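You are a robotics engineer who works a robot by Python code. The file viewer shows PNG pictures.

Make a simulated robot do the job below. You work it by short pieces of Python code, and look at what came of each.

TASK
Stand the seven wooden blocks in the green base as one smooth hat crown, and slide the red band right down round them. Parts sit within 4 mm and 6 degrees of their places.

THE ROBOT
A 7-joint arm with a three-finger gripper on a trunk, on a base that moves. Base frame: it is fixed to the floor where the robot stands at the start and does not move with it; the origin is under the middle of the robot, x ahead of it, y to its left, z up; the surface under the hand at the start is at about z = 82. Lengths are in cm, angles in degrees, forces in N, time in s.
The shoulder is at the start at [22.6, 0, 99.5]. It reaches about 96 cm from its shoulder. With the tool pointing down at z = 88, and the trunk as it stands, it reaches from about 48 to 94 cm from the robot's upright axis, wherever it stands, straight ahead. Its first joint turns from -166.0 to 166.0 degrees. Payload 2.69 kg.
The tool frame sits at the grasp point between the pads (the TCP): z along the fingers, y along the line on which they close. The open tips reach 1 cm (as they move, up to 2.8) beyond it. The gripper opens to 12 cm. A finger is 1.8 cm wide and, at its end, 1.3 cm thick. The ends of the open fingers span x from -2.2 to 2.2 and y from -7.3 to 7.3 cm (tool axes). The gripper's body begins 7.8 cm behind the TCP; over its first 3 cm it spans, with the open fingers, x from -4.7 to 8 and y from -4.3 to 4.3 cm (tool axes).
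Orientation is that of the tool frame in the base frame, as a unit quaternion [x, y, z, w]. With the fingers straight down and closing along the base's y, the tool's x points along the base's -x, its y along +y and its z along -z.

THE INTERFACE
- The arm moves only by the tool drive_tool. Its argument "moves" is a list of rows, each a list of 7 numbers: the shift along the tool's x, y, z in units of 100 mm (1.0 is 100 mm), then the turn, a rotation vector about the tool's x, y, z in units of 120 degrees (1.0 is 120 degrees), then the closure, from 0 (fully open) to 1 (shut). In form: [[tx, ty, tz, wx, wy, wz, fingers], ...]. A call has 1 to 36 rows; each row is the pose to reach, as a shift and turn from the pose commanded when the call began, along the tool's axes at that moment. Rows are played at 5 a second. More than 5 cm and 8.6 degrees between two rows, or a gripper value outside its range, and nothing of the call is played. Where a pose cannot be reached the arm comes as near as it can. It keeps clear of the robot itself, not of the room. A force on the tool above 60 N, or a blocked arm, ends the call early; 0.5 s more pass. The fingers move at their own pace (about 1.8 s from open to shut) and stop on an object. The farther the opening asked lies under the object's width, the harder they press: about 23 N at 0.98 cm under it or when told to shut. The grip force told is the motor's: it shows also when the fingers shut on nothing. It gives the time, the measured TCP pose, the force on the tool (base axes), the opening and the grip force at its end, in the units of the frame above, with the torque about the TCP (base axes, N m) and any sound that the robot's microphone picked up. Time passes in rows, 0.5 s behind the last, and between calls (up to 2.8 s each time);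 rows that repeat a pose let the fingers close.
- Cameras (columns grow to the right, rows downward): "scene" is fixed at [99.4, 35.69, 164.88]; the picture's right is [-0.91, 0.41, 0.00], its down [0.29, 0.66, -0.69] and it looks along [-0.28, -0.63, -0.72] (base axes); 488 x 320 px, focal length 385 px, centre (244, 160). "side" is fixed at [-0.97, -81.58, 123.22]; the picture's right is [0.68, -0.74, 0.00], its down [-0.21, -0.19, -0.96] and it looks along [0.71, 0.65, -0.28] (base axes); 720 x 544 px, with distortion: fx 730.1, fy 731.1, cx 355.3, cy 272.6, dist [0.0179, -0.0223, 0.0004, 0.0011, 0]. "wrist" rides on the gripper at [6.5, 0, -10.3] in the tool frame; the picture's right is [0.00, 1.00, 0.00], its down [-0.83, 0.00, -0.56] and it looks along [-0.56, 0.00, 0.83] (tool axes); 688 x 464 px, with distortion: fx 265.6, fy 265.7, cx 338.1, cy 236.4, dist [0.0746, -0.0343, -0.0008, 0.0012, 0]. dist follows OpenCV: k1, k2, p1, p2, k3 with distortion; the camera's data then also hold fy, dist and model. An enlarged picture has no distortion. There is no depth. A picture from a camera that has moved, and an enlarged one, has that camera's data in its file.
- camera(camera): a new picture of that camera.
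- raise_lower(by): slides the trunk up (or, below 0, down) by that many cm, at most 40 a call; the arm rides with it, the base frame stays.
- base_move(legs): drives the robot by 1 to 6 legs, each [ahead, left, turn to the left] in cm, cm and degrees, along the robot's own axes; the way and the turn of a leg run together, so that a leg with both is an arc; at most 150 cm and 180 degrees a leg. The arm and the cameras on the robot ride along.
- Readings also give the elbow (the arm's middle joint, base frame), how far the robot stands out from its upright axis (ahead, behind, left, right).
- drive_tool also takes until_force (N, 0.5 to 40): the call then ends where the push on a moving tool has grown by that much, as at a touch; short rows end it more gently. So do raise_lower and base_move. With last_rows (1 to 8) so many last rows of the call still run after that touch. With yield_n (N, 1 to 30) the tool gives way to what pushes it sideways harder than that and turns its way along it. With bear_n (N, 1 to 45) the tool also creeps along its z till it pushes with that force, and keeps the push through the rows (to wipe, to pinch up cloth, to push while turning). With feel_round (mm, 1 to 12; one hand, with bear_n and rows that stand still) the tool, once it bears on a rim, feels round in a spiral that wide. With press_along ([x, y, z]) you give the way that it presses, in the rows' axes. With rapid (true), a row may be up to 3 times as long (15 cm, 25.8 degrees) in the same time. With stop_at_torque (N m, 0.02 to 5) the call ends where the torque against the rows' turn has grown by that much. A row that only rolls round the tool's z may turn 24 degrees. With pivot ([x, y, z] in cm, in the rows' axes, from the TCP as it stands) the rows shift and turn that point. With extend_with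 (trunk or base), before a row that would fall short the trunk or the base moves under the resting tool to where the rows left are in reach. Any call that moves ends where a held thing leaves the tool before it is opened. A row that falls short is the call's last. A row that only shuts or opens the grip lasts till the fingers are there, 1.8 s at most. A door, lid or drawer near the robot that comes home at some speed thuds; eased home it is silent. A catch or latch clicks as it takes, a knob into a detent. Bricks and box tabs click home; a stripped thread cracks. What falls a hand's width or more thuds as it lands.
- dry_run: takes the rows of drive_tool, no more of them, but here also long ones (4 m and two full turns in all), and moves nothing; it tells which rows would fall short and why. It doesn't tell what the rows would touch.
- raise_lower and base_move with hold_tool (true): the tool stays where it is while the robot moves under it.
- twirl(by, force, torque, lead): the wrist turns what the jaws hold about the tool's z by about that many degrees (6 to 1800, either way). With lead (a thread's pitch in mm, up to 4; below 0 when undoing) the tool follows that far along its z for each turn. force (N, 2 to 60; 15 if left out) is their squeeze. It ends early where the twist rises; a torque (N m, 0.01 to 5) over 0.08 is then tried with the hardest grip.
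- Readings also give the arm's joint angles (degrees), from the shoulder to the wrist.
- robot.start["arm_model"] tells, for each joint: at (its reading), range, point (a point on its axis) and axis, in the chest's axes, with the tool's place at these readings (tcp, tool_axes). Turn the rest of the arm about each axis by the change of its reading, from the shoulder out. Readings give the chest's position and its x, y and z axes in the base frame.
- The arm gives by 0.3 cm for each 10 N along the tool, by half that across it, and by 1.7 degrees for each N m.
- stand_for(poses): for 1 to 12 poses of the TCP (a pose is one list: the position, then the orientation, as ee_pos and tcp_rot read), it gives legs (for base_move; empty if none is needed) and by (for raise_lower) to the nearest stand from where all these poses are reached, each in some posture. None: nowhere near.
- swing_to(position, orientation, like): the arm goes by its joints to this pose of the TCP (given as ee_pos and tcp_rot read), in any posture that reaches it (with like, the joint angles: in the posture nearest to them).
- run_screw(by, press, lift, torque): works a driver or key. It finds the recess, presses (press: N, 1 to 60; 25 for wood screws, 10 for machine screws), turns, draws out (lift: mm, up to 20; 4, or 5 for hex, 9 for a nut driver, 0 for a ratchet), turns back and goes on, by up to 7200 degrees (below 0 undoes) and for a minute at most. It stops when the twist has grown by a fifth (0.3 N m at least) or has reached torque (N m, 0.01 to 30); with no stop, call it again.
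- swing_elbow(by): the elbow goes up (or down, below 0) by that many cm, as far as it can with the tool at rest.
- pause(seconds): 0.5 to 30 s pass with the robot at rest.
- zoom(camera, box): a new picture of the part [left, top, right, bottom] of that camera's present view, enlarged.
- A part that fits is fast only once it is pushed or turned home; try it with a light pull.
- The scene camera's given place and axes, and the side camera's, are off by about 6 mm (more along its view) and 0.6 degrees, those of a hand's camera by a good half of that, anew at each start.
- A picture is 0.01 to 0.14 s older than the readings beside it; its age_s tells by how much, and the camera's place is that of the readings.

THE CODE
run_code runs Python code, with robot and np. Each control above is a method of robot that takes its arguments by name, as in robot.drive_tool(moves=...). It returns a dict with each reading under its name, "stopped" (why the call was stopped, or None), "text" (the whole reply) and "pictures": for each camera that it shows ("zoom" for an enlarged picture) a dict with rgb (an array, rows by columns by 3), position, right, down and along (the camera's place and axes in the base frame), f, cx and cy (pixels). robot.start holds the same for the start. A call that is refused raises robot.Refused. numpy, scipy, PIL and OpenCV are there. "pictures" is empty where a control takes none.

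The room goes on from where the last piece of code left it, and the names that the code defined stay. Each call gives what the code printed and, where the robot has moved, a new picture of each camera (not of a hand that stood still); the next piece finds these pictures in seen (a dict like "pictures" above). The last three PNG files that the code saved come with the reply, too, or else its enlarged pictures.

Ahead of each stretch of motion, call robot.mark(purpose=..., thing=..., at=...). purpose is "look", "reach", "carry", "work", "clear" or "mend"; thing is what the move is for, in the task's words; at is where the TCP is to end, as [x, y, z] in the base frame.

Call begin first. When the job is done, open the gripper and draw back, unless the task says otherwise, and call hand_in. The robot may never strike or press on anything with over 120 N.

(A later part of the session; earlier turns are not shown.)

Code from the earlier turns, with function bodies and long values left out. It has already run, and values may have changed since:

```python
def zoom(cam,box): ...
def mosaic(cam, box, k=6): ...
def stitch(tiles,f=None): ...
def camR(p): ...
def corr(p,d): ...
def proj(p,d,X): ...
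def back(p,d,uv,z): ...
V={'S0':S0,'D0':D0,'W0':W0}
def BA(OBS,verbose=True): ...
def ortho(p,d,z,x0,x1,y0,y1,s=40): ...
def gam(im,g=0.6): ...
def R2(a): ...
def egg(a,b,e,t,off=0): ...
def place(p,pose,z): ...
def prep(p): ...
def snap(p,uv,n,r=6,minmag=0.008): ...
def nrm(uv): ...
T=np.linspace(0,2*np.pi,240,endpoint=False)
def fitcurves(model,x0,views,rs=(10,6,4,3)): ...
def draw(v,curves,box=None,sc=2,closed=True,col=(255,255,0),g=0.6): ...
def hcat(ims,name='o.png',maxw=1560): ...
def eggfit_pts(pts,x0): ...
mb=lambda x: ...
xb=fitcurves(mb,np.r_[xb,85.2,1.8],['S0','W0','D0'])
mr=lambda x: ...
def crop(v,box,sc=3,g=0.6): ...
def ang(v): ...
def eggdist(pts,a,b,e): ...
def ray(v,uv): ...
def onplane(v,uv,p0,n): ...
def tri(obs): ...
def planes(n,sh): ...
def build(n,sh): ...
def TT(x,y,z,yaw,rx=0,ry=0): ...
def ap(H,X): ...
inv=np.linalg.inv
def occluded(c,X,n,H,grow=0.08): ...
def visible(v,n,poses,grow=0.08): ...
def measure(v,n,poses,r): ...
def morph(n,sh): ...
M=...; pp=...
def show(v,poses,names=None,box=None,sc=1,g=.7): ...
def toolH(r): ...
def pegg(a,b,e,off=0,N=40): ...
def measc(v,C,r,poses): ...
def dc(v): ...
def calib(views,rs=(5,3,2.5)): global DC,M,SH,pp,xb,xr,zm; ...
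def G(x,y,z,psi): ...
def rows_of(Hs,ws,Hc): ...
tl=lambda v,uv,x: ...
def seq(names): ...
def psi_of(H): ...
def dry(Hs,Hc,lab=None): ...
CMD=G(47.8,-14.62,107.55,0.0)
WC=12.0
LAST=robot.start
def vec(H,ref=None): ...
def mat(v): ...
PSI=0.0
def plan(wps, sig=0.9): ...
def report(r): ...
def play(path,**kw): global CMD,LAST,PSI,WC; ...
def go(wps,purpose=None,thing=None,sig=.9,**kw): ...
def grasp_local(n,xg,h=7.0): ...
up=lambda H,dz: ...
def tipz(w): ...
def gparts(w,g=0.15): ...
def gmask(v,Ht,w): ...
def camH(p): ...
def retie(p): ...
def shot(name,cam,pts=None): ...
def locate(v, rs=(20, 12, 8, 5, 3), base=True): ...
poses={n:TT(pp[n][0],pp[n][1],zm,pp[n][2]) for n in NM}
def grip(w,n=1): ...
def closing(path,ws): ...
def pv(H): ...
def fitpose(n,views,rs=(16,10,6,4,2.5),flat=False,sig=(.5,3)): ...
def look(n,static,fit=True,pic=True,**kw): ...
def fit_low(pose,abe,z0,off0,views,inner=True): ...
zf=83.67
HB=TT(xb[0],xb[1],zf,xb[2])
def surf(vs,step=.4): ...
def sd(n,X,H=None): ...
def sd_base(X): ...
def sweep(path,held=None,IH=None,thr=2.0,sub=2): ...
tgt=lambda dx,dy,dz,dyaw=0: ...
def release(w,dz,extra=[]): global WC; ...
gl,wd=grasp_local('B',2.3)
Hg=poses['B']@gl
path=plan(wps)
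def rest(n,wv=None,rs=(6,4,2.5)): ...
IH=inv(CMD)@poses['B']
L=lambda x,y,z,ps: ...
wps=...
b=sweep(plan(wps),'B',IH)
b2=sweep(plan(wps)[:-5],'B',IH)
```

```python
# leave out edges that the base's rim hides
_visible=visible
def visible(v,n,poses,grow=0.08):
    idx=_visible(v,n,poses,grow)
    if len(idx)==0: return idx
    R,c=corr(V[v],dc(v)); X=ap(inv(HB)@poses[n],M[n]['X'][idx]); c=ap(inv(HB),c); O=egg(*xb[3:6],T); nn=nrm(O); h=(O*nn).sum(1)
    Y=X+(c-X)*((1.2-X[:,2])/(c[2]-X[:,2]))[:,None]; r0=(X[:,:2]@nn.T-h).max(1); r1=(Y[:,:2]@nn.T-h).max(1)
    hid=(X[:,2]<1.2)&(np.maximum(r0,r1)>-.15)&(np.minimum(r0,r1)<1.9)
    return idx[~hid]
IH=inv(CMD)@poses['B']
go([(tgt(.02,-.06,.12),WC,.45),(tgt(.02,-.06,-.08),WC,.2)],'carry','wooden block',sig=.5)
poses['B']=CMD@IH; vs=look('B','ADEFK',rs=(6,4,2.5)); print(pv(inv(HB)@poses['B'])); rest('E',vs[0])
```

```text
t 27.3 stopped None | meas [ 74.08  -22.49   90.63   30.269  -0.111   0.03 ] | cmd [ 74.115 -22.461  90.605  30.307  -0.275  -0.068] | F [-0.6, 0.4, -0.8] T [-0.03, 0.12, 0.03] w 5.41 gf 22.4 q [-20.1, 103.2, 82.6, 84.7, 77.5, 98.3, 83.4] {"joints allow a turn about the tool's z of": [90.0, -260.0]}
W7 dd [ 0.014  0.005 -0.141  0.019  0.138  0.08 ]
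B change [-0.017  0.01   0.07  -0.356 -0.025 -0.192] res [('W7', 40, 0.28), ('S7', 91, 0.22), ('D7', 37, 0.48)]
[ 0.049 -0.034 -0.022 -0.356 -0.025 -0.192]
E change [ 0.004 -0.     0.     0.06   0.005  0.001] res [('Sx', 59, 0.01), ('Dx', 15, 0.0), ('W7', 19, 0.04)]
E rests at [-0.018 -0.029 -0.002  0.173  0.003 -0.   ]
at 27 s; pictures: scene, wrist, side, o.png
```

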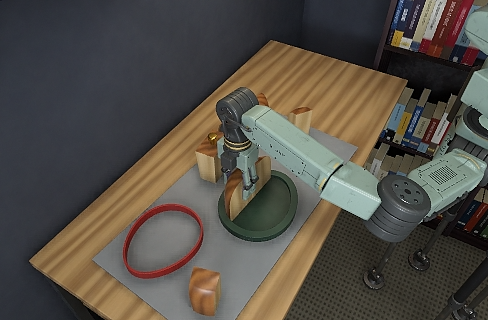

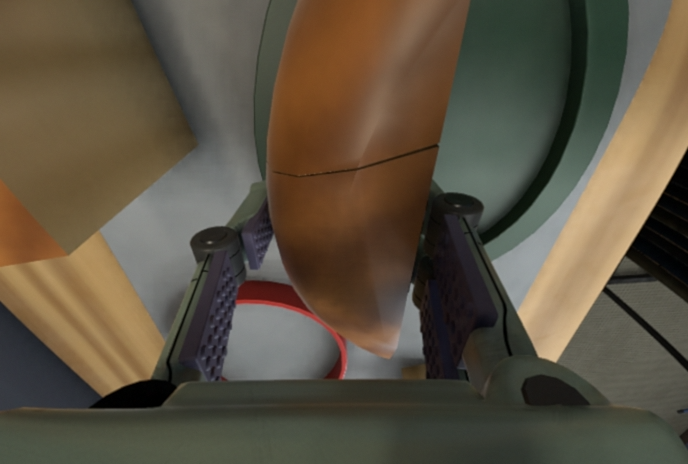

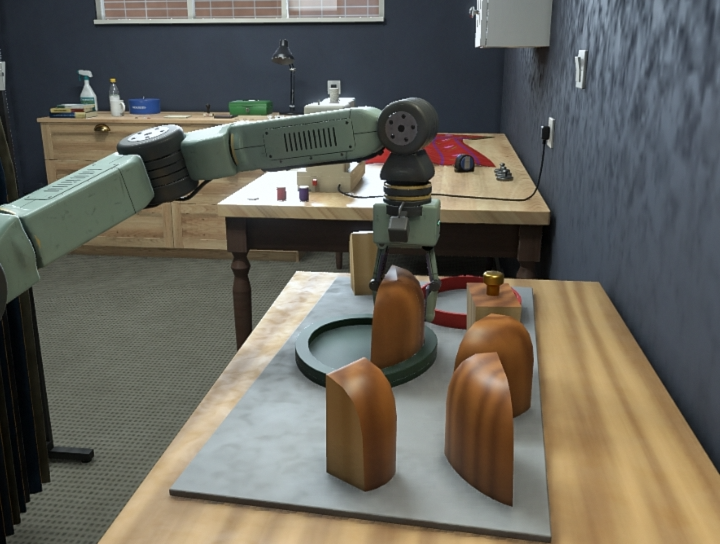

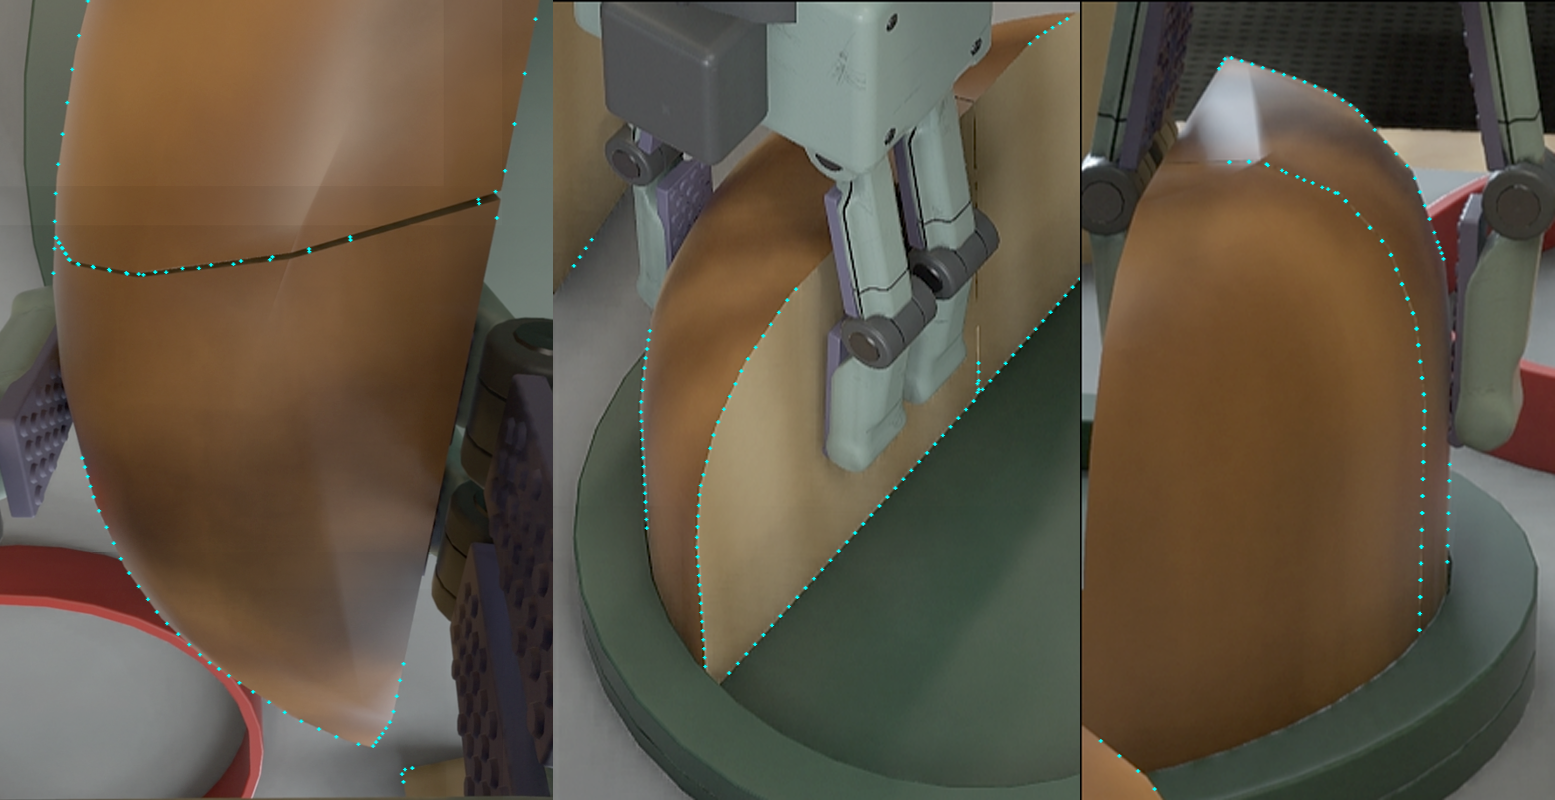

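```python
gl,wd=grasp_local('D',3.5); print(wd); Hg=poses['D']@gl
def leave_and_reach(w,dz,wps,wd,thing='wooden block',minc=.45,under=1.3):
    global WC
    w0=LAST['gripper_width']; p0=vec(CMD,PSI); pre=np.array([np.r_[p0,a] for a in (w0+.1,w0+.6,w)]); wc=WC; WC=w
    path=plan([(up(CMD,dz),w,2.2)]+wps); b=sweep(path); WC=wc
    if min(v[0] for v in b.values())<minc: print('NOT RUN'); return False
    robot.mark(purpose='clear',thing='wooden block',at=[round(float(a),1) for a in up(CMD,dz)[:3,3]])
    WC=w; p1=plan([(up(CMD,dz),w,2.2)]); play(np.vstack([pre,p1]))
    path=plan(wps); robot.mark(purpose='reach',thing=thing,at=[round(float(a),1) for a in path[-1,:3]])
    play(closing(path,[wd+.6,wd,wd-.6,wd-under+.1,wd-under]) if wd else path); return True
if leave_and_reach(7.0,8.0,[(up(Hg,9.8),7.2,3.2),(up(Hg,6.5),7.2,1.5),(up(Hg,3),7.0,2),(Hg,6.6,1.5)],wd):
    vs=look('D','ACK'); print(pv(poses['D']),pp['D']); rest('B'); rest('E')
```

```text
5.309745607836468
18 rows; clearances {('hand', 'B'): (0.68, 4.5), ('hand', 'E'): (1.34, 5.0), ('hand', 'K'): (0.41, 16.5), ('hand', 'D'): (0.62, 18.0)}
NOT RUN
at 27 s; pictures: none, as the robot has not moved
```

```python
gl,wd=grasp_local('D',4.1); print(wd); Hg=poses['D']@gl
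if leave_and_reach(7.0,8.0,[(up(Hg,9.8),7.0,3.2),(up(Hg,6.5),6.8,1.5),(up(Hg,3),6.8,2),(Hg,6.4,1.5)],wd):
    vs=look('D','ACK'); print(pv(poses['D']),pp['D']); rest('B'); rest('E')
```

```text
5.230576799782681
18 rows; clearances {('hand', 'B'): (0.68, 0.0), ('hand', 'E'): (1.32, 5.0), ('hand', 'K'): (0.73, 7.0), ('hand', 'D'): (0.64, 18.0)}
t 29.9 stopped None | meas [ 74.13  -22.44   98.57   30.269  -0.111   0.03 ] | cmd [ 74.115 -22.461  98.605  30.307  -0.275  -0.068] | F [-0.2, -0.4, 0.3] T [-0.04, 0.03, -0.02] w 6.97 gf 0.1 q [-18.0, 109.1, 78.4, 77.7, 73.3, 104.6, 85.9] {"joints allow a turn about the tool's z of": [80.0, -260.0]}
t 34.7 stopped None | meas [ 67.02  -41.39   89.86    3.208   0.      0.   ] | cmd [ 67.062 -41.375  89.865   3.136   0.      0.   ] | F [0.7, 0.3, -0.5] T [0.0, -0.02, 0.0] w 5.18 gf 22.6 q [5.8, 102.7, 85.4, 72.4, 79.1, 98.1, 97.3] {'mean force': [0.06, -0.42, 0.08], "joints allow a turn about the tool's z of": [70.0, -270.0]}
W8 dd [ 0.043 -0.026 -0.108  0.1    0.184 -0.026]
D change [-0.018 -0.057  0.01   0.152 -0.036  0.03 ] res [('W8', 94, 0.24), ('S8', 86, 0.25), ('D8', 27, 0.24)]
[  70.876  -35.915   82.88  -176.711   -0.036    0.03 ] [  70.872  -35.987 -176.864]
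B change [0.021 0.003 0.01  0.056 0.026 0.191] res [('Sx', 128, 0.06), ('Dx', 65, 0.19)]
B rests at [ 0.049 -0.032  0.001 -0.299  0.001 -0.001]
E change [ 0.002  0.005  0.002  0.07  -0.001  0.001] res [('Sx', 82, 0.02), ('Dx', 38, 0.02)]
E rests at [-0.022 -0.02  -0.     0.244  0.002  0.   ]
at 35 s; pictures: scene, wrist, side, o.png
```

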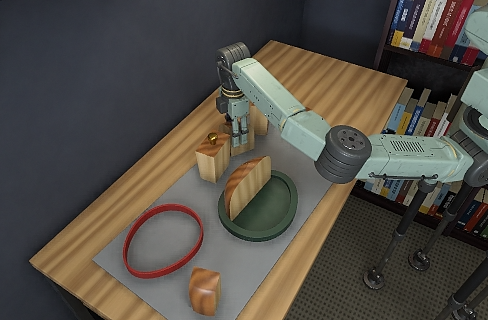

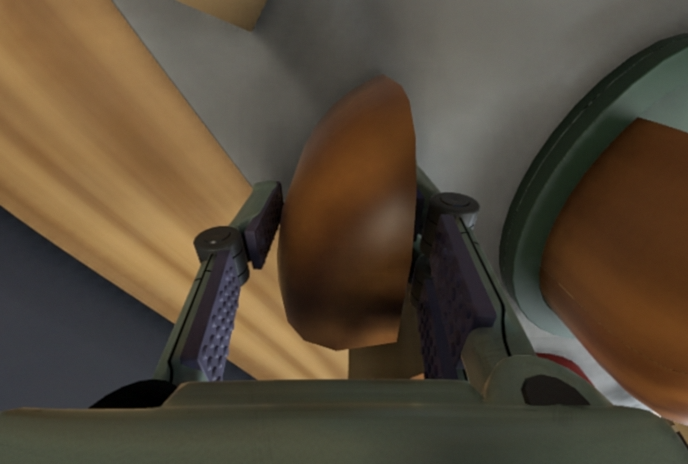

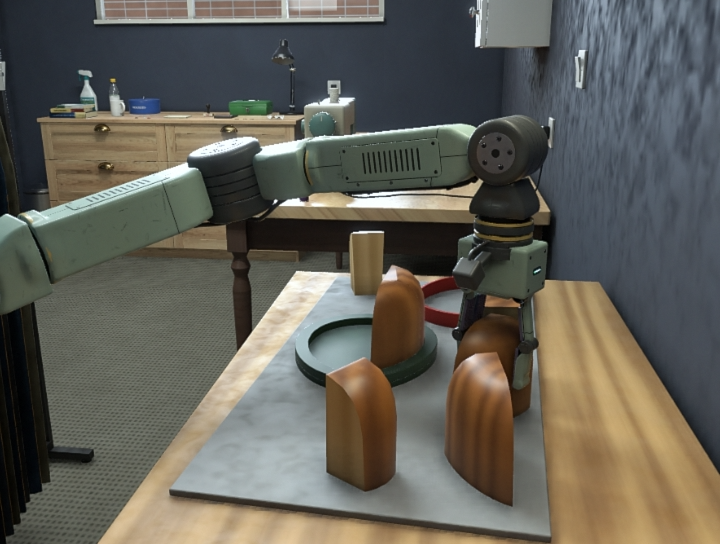

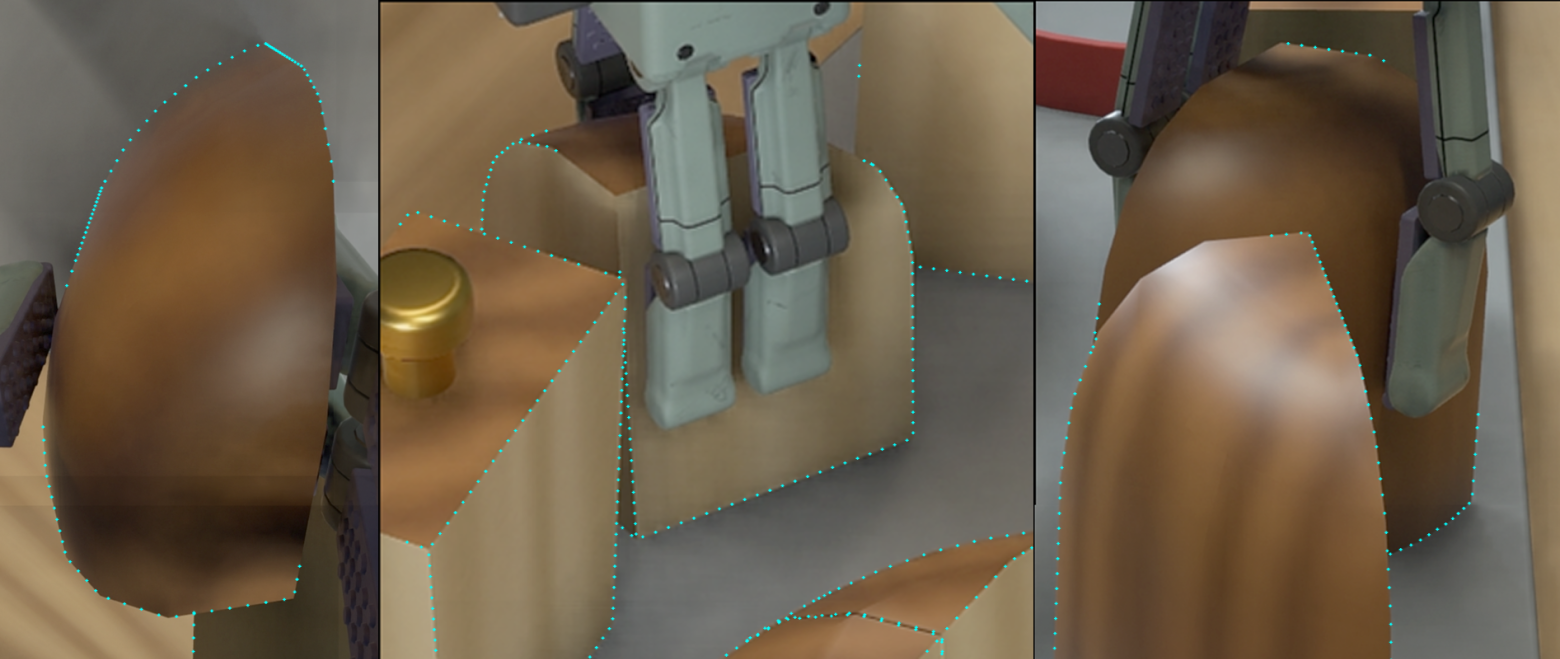

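```python
IH=inv(CMD)@poses['D']; c=CMD[:3,3]
wps=[(G(c[0]-.6,c[1],c[2]+6,3.1),WC,2),(G(c[0]-1.5,c[1]+4,c[2]+13.8,45),WC,2.5),(G(69.5,-14.5,103.7,195),WC,3,195),(tgt(-.8,0,8),WC,2,210),(tgt(-.6,-.5,2.5),WC,1.8),(tgt(-.4,-.45,.35),WC,.9)]
path=plan(wps); b=sweep(path,'D',IH); b2=sweep(path[:-4],'D',IH)
dry([mat(p) for p in path[::-3][::-1]],CMD)
```

```text
37 rows; clearances {('hand', 'K'): (1.18, 0.0), ('D', 'K'): (1.24, 8.0), ('D', 'base'): (0.35, 37.0)}
33 rows; clearances {('hand', 'K'): (1.18, 0.0), ('D', 'K'): (1.24, 8.0)}
every row is in reach
at 35 s; pictures: scene, wrist, side
```

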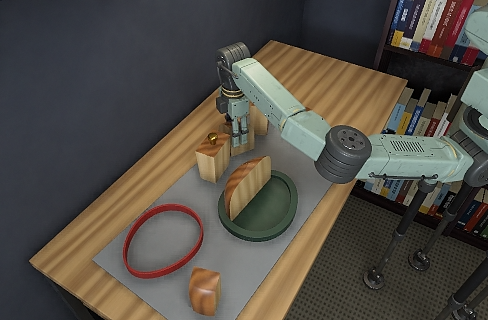

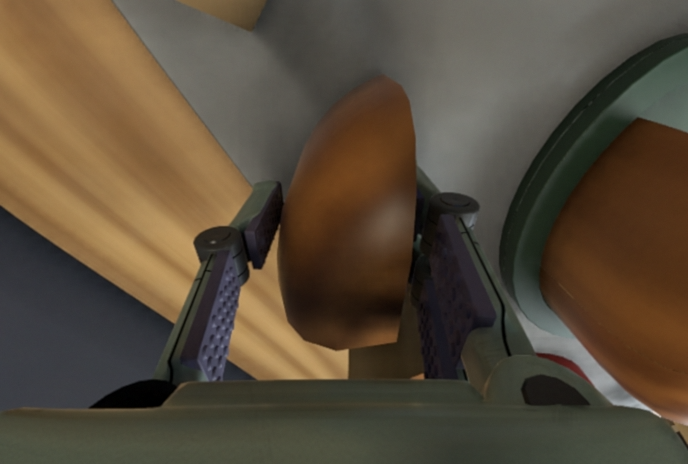

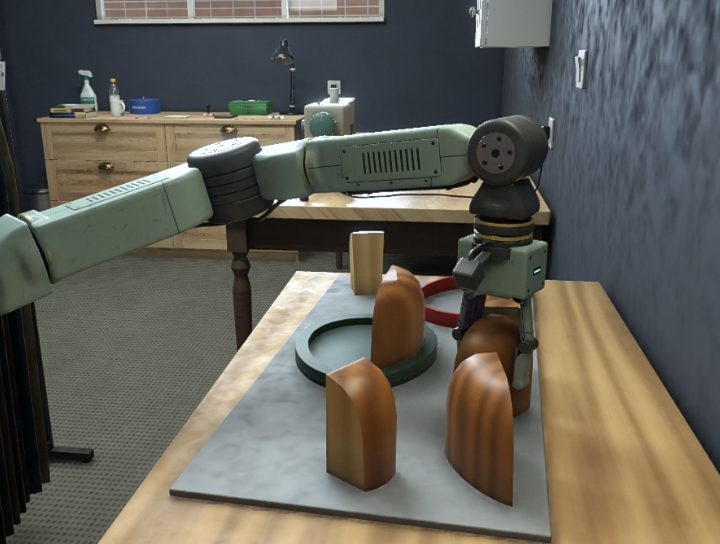

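```python
_rows_of=rows_of
def rows_of(Hs,ws,Hc):
    rows=_rows_of(Hs,ws,Hc); prev=np.zeros(3)
    for r in rows:
        a=np.array(r[3:6]); n=np.linalg.norm(a)
        if n>1e-6:
            b=a*(1-3/n)
            if np.linalg.norm(b-prev)<np.linalg.norm(a-prev): a=b
        r[3:6]=[float(x) for x in a]; prev=a
    return rows
wps=[(G(c[0]-.9,c[1],c[2]+6,3.1),WC,2.2),(G(c[0]-2.2,c[1]+4,c[2]+13.8,45),WC,2.5),(G(69.5,-14.5,103.7,187),WC,3,187),(tgt(-.8,0,8),WC,2.1,210),(tgt(-.6,-.5,2.5),WC,1.8),(tgt(-.4,-.45,.35),WC,.9)]
path=plan(wps); b=sweep(path,'D',IH); b2=sweep(path[:-4],'D',IH)
if len(path)<=36 and min(v[0] for v in b2.values())>1:
    go(wps,'carry','wooden block'); poses['D']=CMD@IH; vs=look('D','BF'); print(pv(inv(HB)@poses['D']))
```

```text
35 rows; clearances {('hand', 'K'): (1.18, 0.0), ('D', 'K'): (1.71, 8.0), ('D', 'B'): (1.76, 25.5), ('D', 'base'): (0.35, 35.0)}
31 rows; clearances {('hand', 'K'): (1.18, 0.0), ('D', 'K'): (1.71, 8.0), ('D', 'B'): (1.76, 25.5)}
t 42.0 stopped None | meas [ 70.06  -13.     90.89  209.796  -0.059  -0.222] | cmd [ 70.219 -13.027  91.011 210.156  -0.036   0.03 ] | F [-0.2, 0.1, -1.8] T [-0.01, 0.0, 0.0] w 5.18 gf 22.4 q [-37.7, 110.9, 85.0, 100.1, 68.5, 91.0, -93.3] {"joints allow a turn about the tool's z of": [270.0, -80.0]}
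W9 dd [ 0.024 -0.063 -0.019 -0.183 -0.058  0.059]
D change [-0.058  0.084 -0.04  -0.267  0.16   0.531] res [('W9', 94, 0.26), ('S9', 31, 0.74), ('D9', 106, 0.34)]
[-0.526 -0.332  0.336 -0.267  0.16   0.531]
at 42 s; pictures: scene, wrist, side, o.png
```

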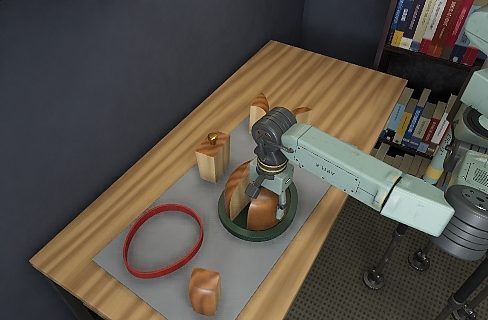

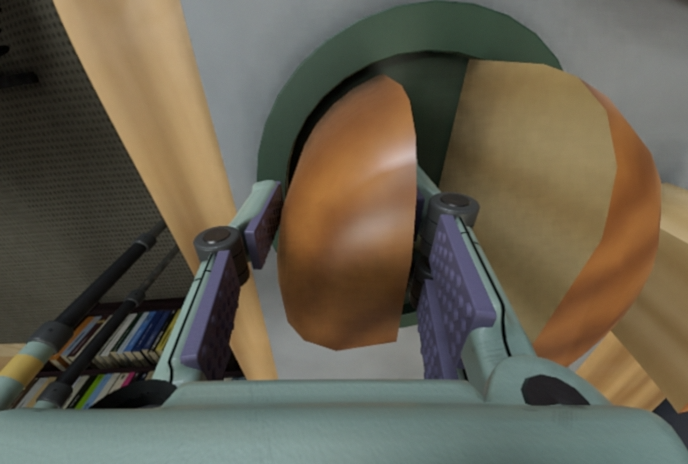

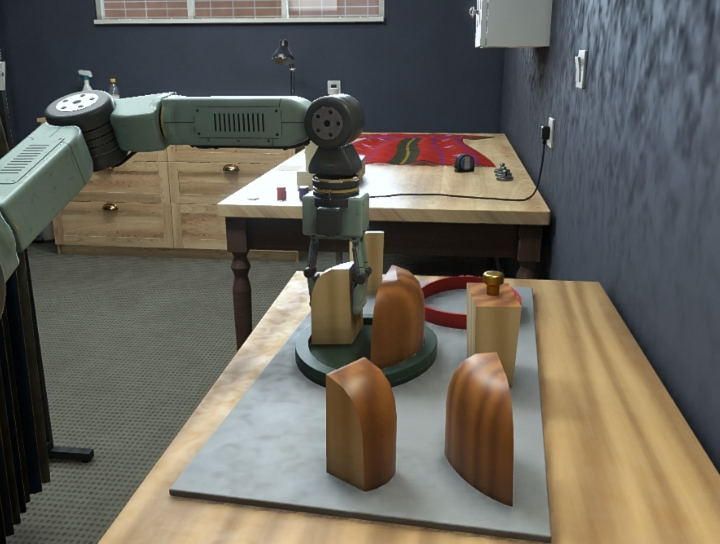

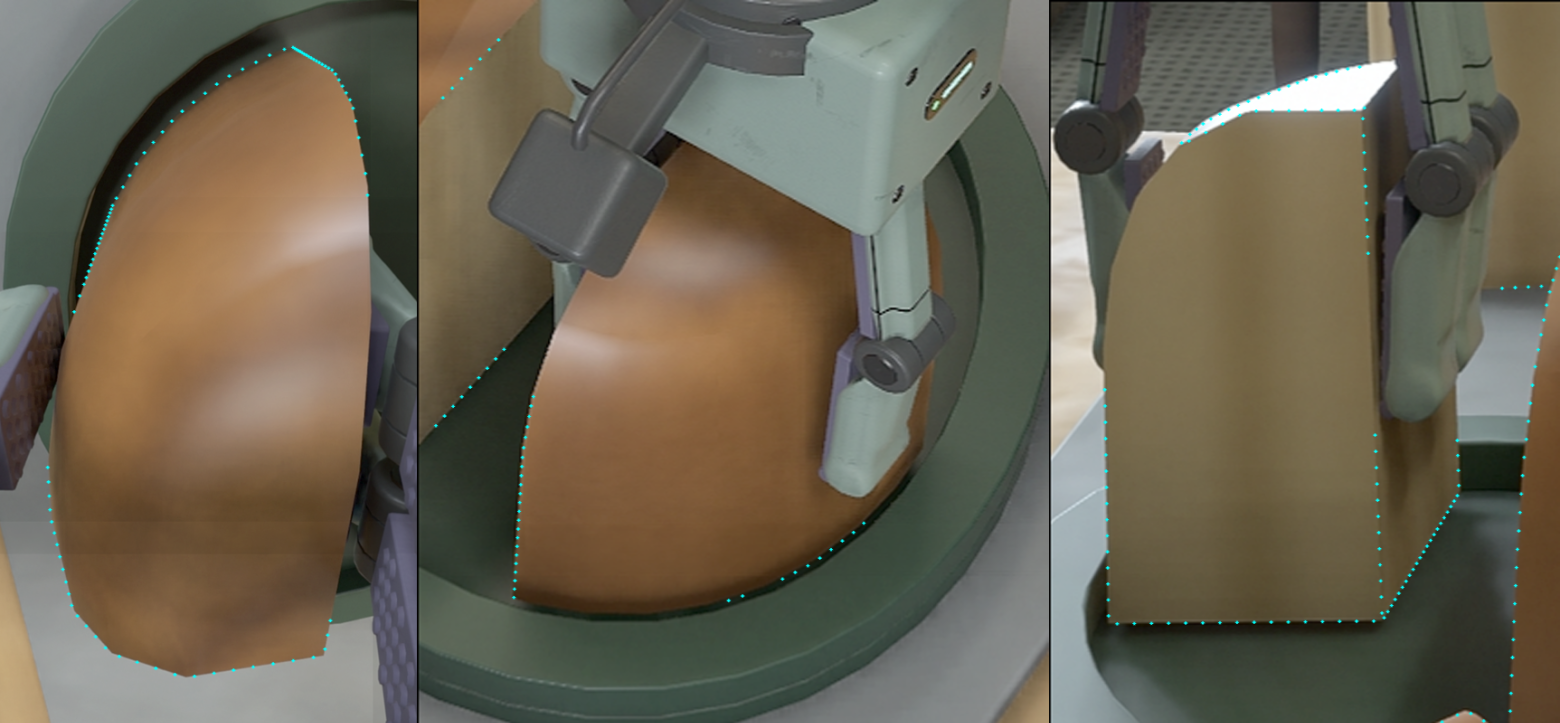

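```python
def blend(n,IH0,k=.4):
    c=M[n]['com']; Hs=CMD@IH0; x=pv(TT(*-c,0)@inv(Hs)@poses[n]@TT(*c,0)); x[4:]*=k; x[3]*=.8
    return IH0@TT(*c,0)@TT(*x)@TT(*-c,0)
IH=blend('D',IH)
go([(tgt(.05,.06,.12),WC,.4),(tgt(.05,.06,-.07),WC,.2)],'carry','wooden block',sig=.5)
poses['D']=CMD@IH; vs=look('D','BF',rs=(6,4,2.5)); print(pv(inv(HB)@poses['D']))
```

```text
t 43.3 stopped None | meas [ 70.3   -12.39   90.57  210.38   -0.191   0.171] | cmd [ 70.434 -12.405  90.63  210.37    0.028   0.242] | F [0.2, -1.5, -0.2] T [-0.08, 0.03, -0.01] w 5.18 gf 22.4 q [-38.4, 110.8, 85.3, 100.4, 68.9, 90.8, -93.3] {"joints allow a turn about the tool's z of": [270.0, -80.0]}
W10 dd [ 0.037  0.009 -0.066 -0.144 -0.014 -0.173]
D change [-0.034 -0.017  0.06   0.199  0.331  0.021] res [('W10', 71, 0.27), ('S10', 20, 0.13), ('D10', 98, 0.33)]
[ 0.031  0.056 -0.036  0.199  0.331  0.021]
at 43 s; pictures: scene, wrist, side, o.png
```

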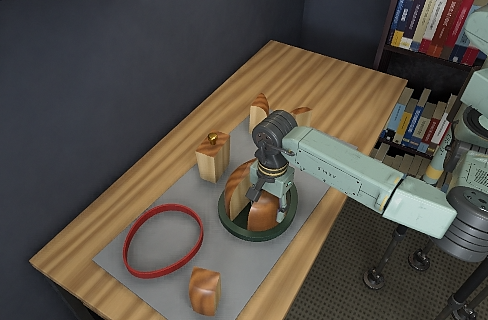

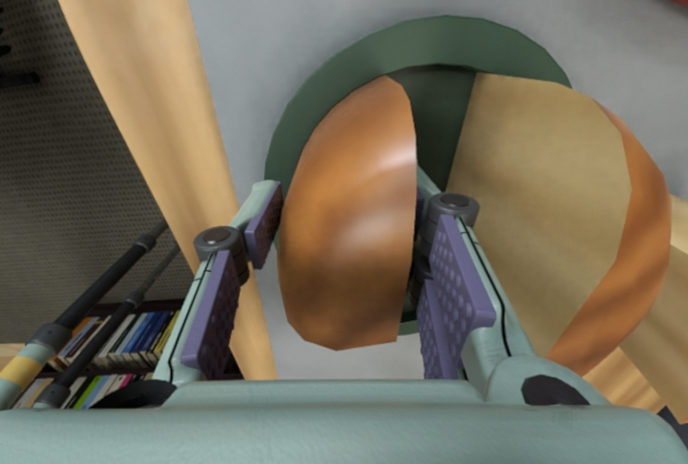

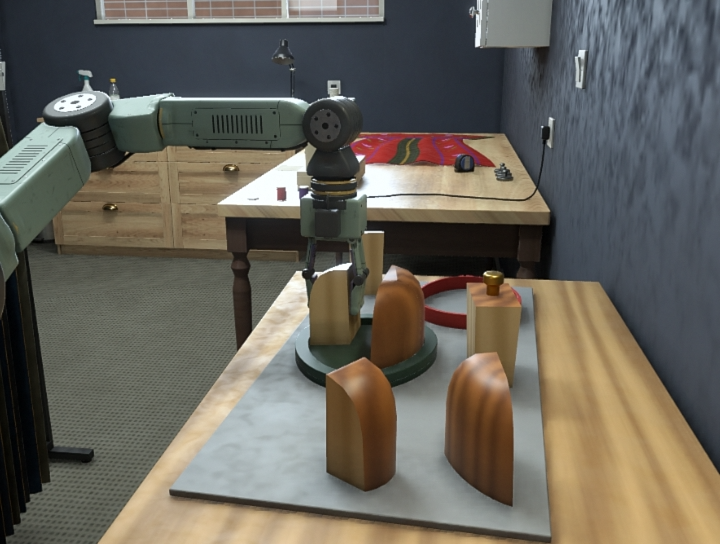

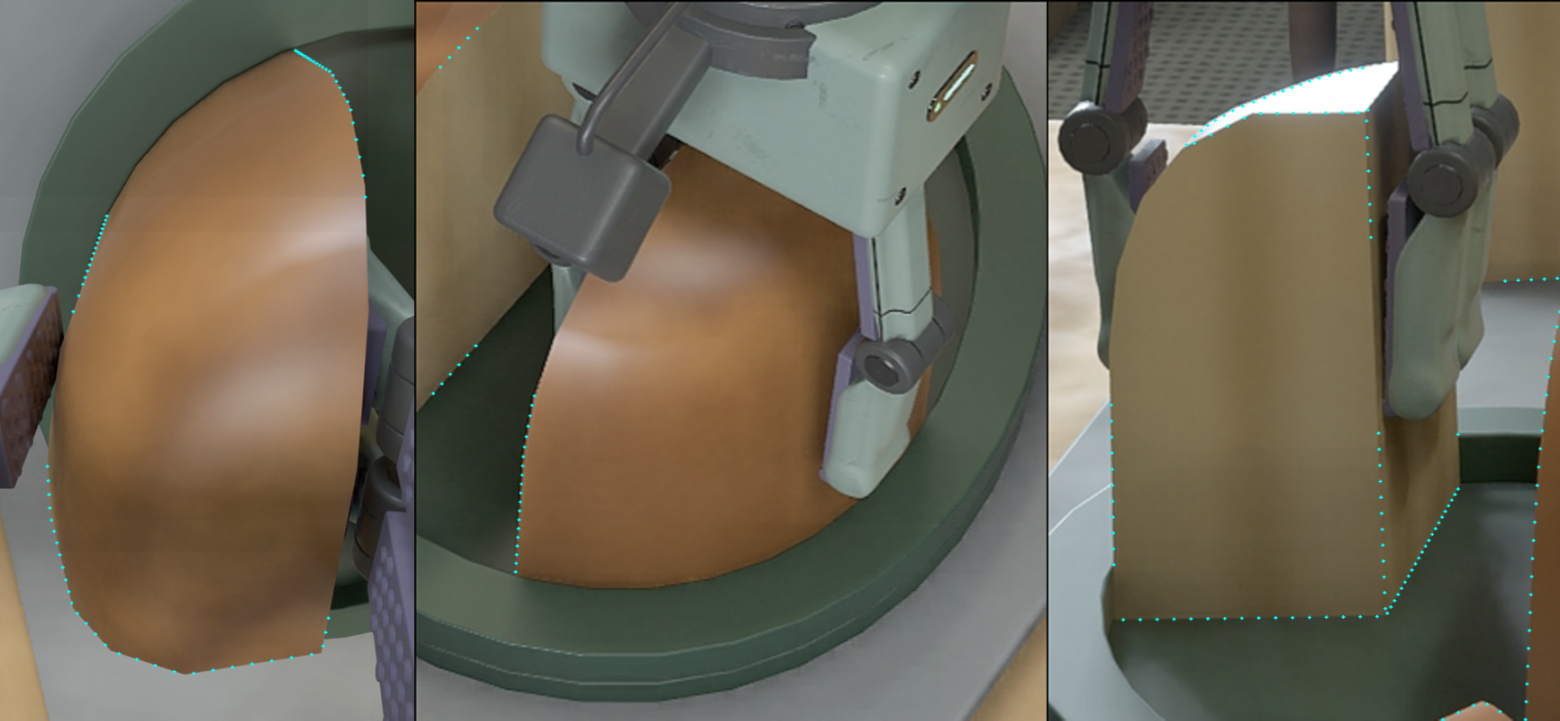

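```python
gl,wd=grasp_local('C',-2.4); print(wd); Hg=poses['C']@gl
mid=G(*(CMD[:2,3]*.88+Hg[:2,3]*.12),100.2,211)
dry([up(CMD,8),mid,up(Hg,9.8),Hg],CMD)
if leave_and_reach(6.8,8.0,[(mid,7,2.5),(up(Hg,9.8),7.0,3.5),(up(Hg,6.5),7.0,1.5),(up(Hg,3),6.6,2),(Hg,6.1,1.5)],wd):
    vs=look('C','AK'); print(pv(poses['C']),pp['C']); rest('D')
```

```text
5.036524829567971
every row is in reach
23 rows; clearances {('hand', 'D'): (0.7, 0.0), ('hand', 'C'): (0.57, 23.0)}
t 45.8 stopped None | meas [ 70.45  -12.38   98.64  210.269  -0.111   0.03 ] | cmd [ 70.434 -12.405  98.63  210.37    0.028   0.242] | F [0.5, -0.5, 0.5] T [0.05, -0.01, 0.01] w 6.84 gf 0.0 q [-37.6, 116.3, 79.9, 93.6, 63.0, 97.5, -90.5] {"joints allow a turn about the tool's z of": [260.0, -80.0]}
t 51.4 stopped None | meas [ 55.48  -46.34   89.85  220.602   0.     -0.   ] | cmd [ 55.57  -46.266  89.865 220.62    0.     -0.   ] | F [-1.7, -0.2, 0.5] T [-0.03, -0.02, -0.04] w 5.03 gf 22.0 q [11.5, 109.4, 91.1, 83.3, 70.7, 91.3, -135.4] {'mean force': [0.27, -0.25, 0.28], "joints allow a turn about the tool's z of": [310.0, -40.0]}
W11 dd [-0.045 -0.052 -0.013  0.094 -0.003 -0.074]
C change [ 0.015  0.057 -0.011 -0.012  0.086  0.003] res [('W11', 106, 0.25), ('S11', 92, 0.25), ('D11', 64, 0.25)]
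[ 60.664 -48.498  82.847  40.607   0.086   0.003] [ 60.695 -48.555  40.62 ]
D change [ 0.002  0.028  0.009 -0.031 -0.323 -0.023] res [('Sx', 84, 0.02), ('Dx', 177, 0.24)]
D rests at [ 0.032  0.059 -0.001  0.168  0.007 -0.001]
at 51 s; pictures: scene, wrist, side, o.png
```

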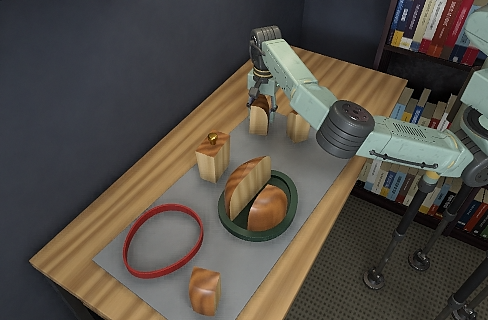

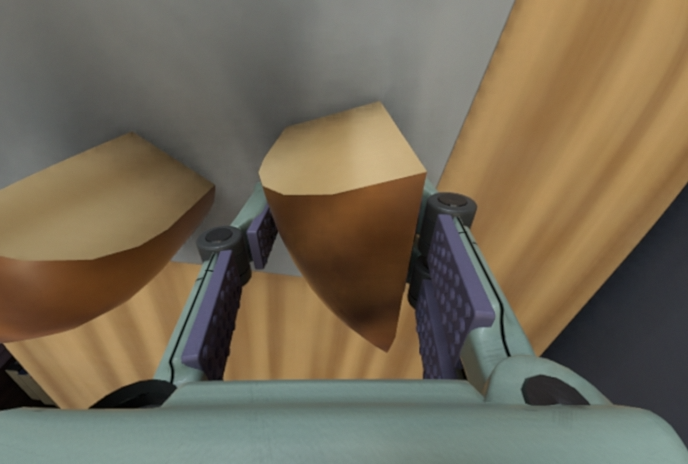

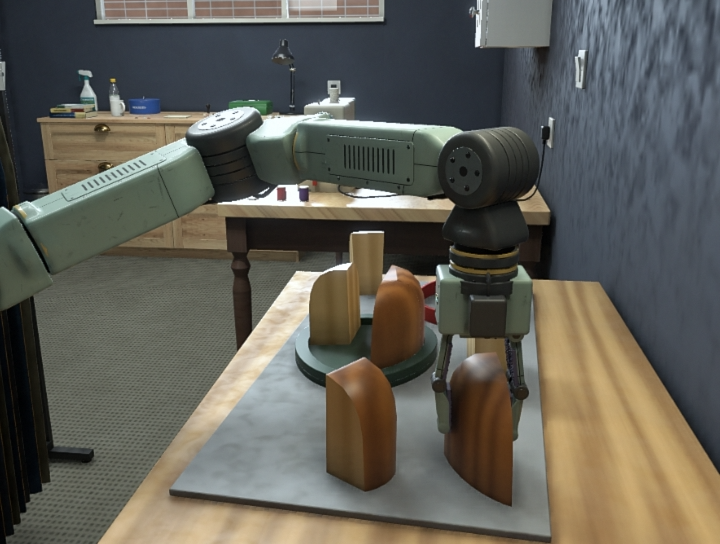

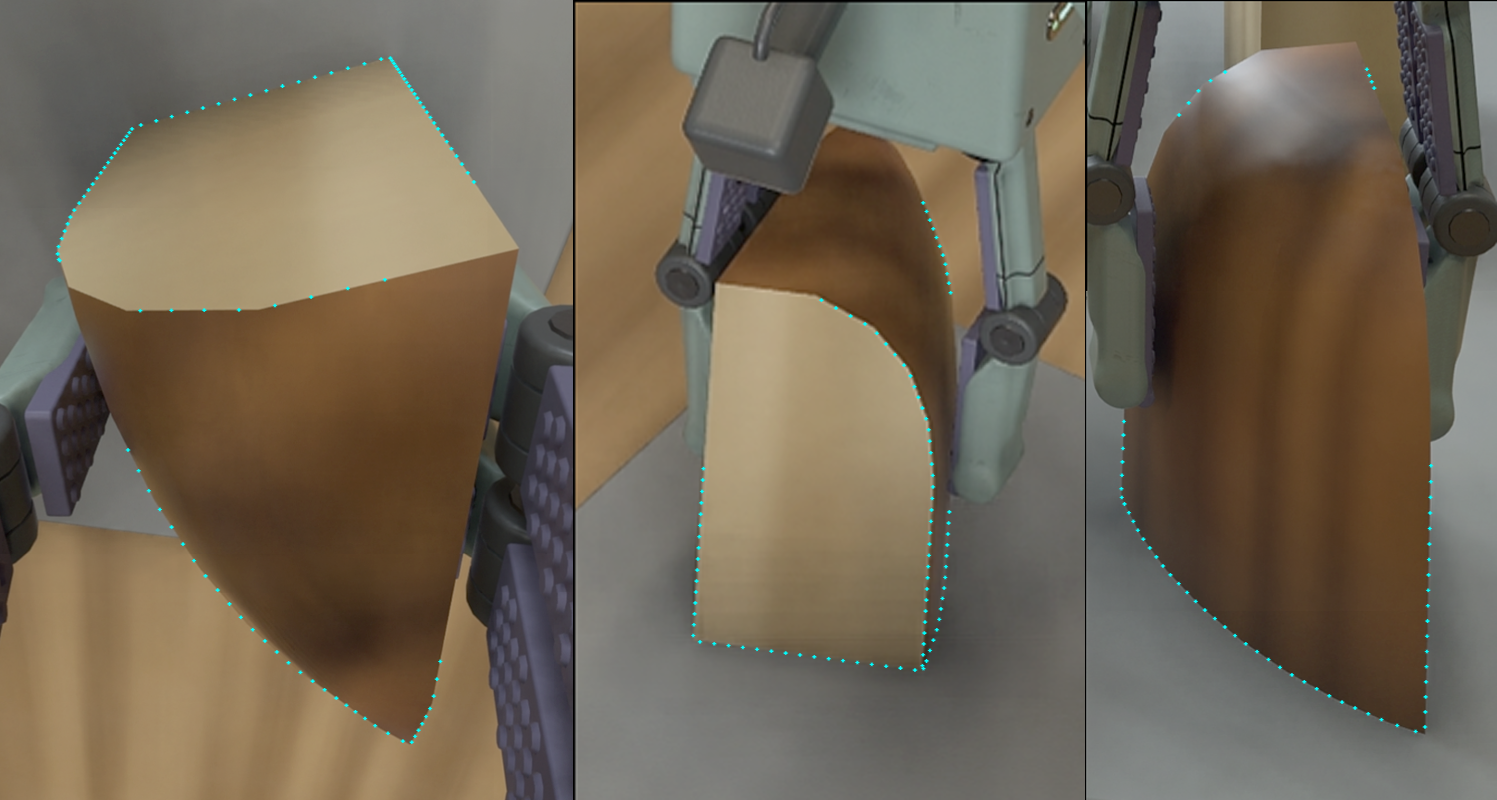

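```python
IH=inv(CMD)@poses['C']; c=CMD[:3,3]
wps=[(up(CMD,3),WC,1.5),(G(c[0]+2,c[1]+9,103.8,217),WC,3),(tgt(-2.0,-.6,13.0),WC,3),(tgt(-1.2,-1.0,6),WC,2.2),(tgt(-.5,-1.4,2.4),WC,1.6),(tgt(.15,-1.4,1.3),WC,.9),(tgt(.1,-.9,.35),WC,.7)]
path=plan(wps); b=sweep(path,'C',IH); b2=sweep(path[:-5],'C',IH)
dry([mat(p) for p in path[::-3][::-1]],CMD)
if len(path)<=36 and min(v[0] for v in b2.values())>.8 and min(v[0] for v in b.values())>.18:
    go(wps,'carry','wooden block'); poses['C']=CMD@IH; vs=look('C','BDF'); print(pv(inv(HB)@poses['C']))
```

```text
24 rows; clearances {('C', 'D'): (0.18, 24.0), ('hand', 'B'): (1.76, 21.0), ('hand', 'E'): (1.78, 21.0), ('C', 'base'): (0.35, 24.0), ('hand', 'D'): (1.21, 23.5)}
19 rows; clearances {('C', 'D'): (1.17, 19.0)}
every row is in reach
at 51 s; pictures: scene, wrist, side
```

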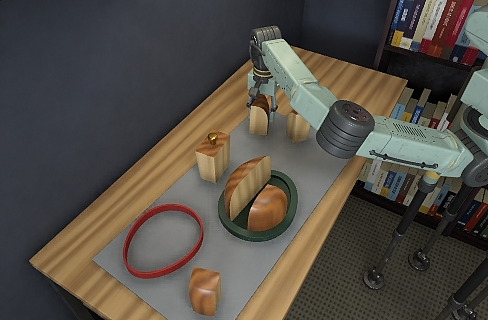

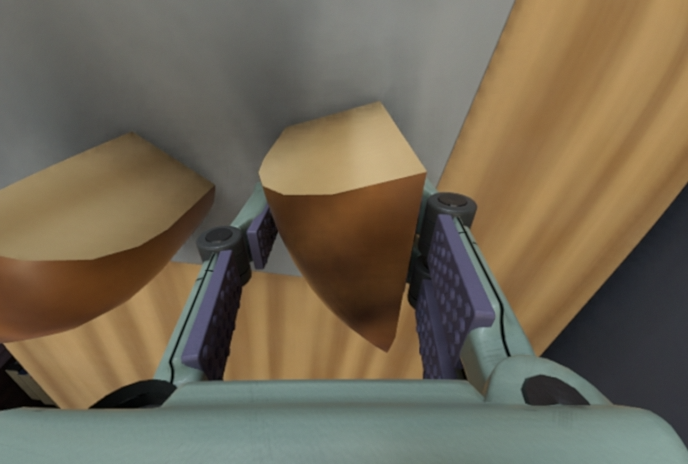

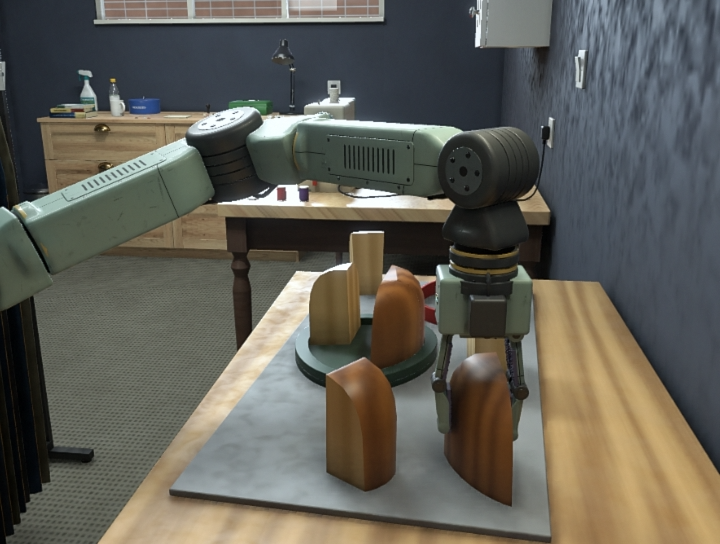

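```python
wps[-2:]=[(tgt(.1,-1.4,1.3),WC,.9),(tgt(.03,-1.0,.35),WC,.7)]
path=plan(wps); b=sweep(path,'C',IH)
if min(v[0] for v in b.values())>.22:
    go(wps,'carry','wooden block'); poses['C']=CMD@IH; vs=look('C','BDF'); print(pv(inv(HB)@poses['C']))
```

```text
24 rows; clearances {('C', 'D'): (0.28, 24.0), ('hand', 'B'): (1.76, 21.0), ('hand', 'E'): (1.78, 21.0), ('C', 'base'): (0.35, 24.0), ('hand', 'D'): (1.3, 24.0)}
t 56.6 stopped None | meas [ 65.26  -16.85   90.92  210.601  -0.03   -0.11 ] | cmd [ 65.332 -16.76   91.03  210.321   0.086   0.003] | F [-0.9, -0.2, -2.0] T [0.02, 0.0, 0.0] w 5.03 gf 22.7 q [-34.1, 102.7, 76.6, 107.2, 73.5, 98.6, -106.4] {"joints allow a turn about the tool's z of": [280.0, -70.0]}
W12 dd [ 0.011 -0.066 -0.064 -0.047  0.136 -0.204]
C change [ 0.01  -0.089  0.04   0.177 -0.033  0.133] res [('W12', 60, 0.19), ('D12', 102, 0.24)]
[ 0.043 -1.083  0.386  0.177 -0.033  0.133]
at 57 s; pictures: scene, wrist, side, o.png
```

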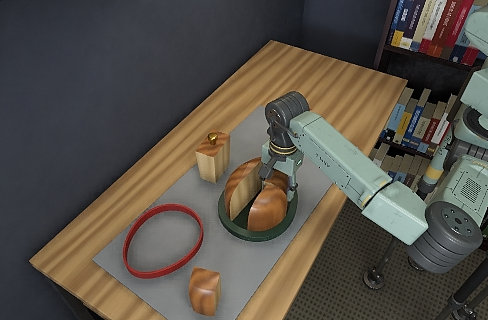

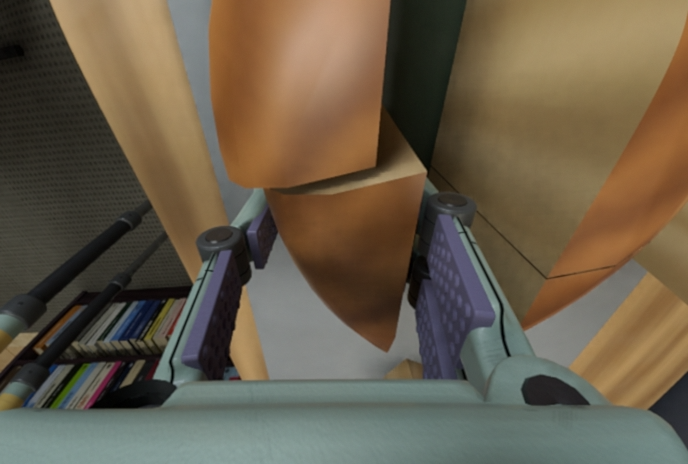

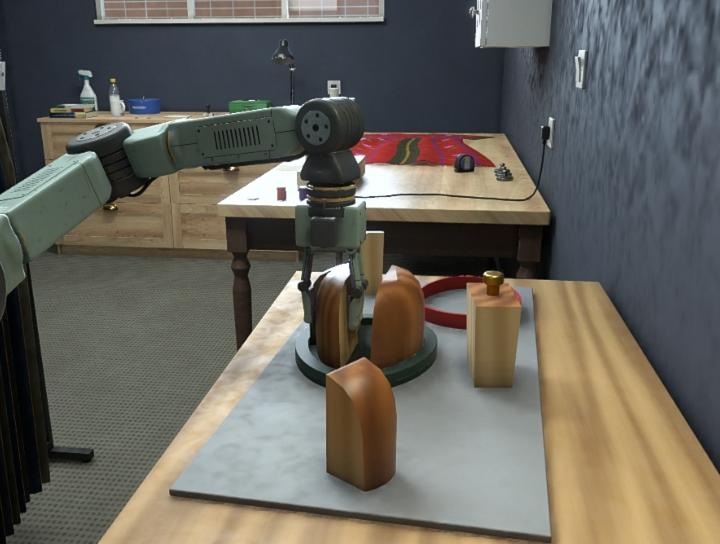

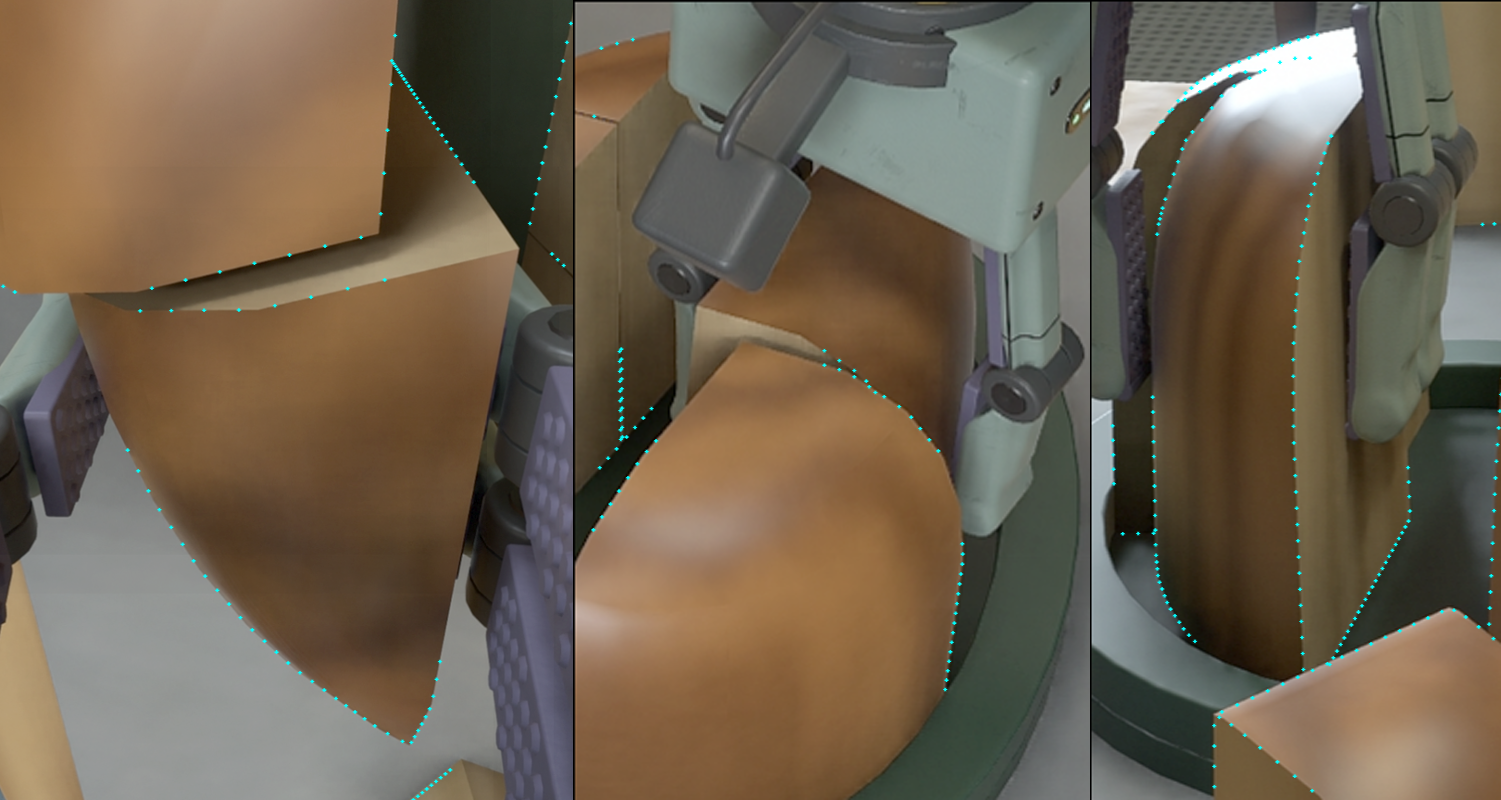

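```python
IH=blend('C',IH)
go([(tgt(0,.07,.12),WC,.45),(tgt(0,.07,-.06),WC,.2)],'carry','wooden block',sig=.5)
poses['C']=CMD@IH; vs=look('C','BDF',rs=(6,4,2.5)); print(pv(inv(HB)@poses['C']))
```

```text
t 57.7 stopped None | meas [ 64.78  -15.85   90.61  210.269   0.081  -0.141] | cmd [ 64.713 -15.782  90.581 210.179   0.073   0.056] | F [1.1, -0.6, -2.3] T [-0.02, -0.07, 0.05] w 5.03 gf 22.1 q [-36.1, 102.3, 76.3, 109.4, 73.6, 98.3, -106.1] {"joints allow a turn about the tool's z of": [280.0, -70.0]}
W13 dd [ 0.028 -0.015 -0.123  0.022  0.176 -0.066]
C change [ 0.011 -0.028  0.072 -0.094 -0.166  0.236] res [('W13', 32, 0.18), ('D13', 77, 0.32)]
[-0.017  0.023  0.014 -0.094 -0.166  0.236]
at 58 s; pictures: scene, wrist, side, o.png
```

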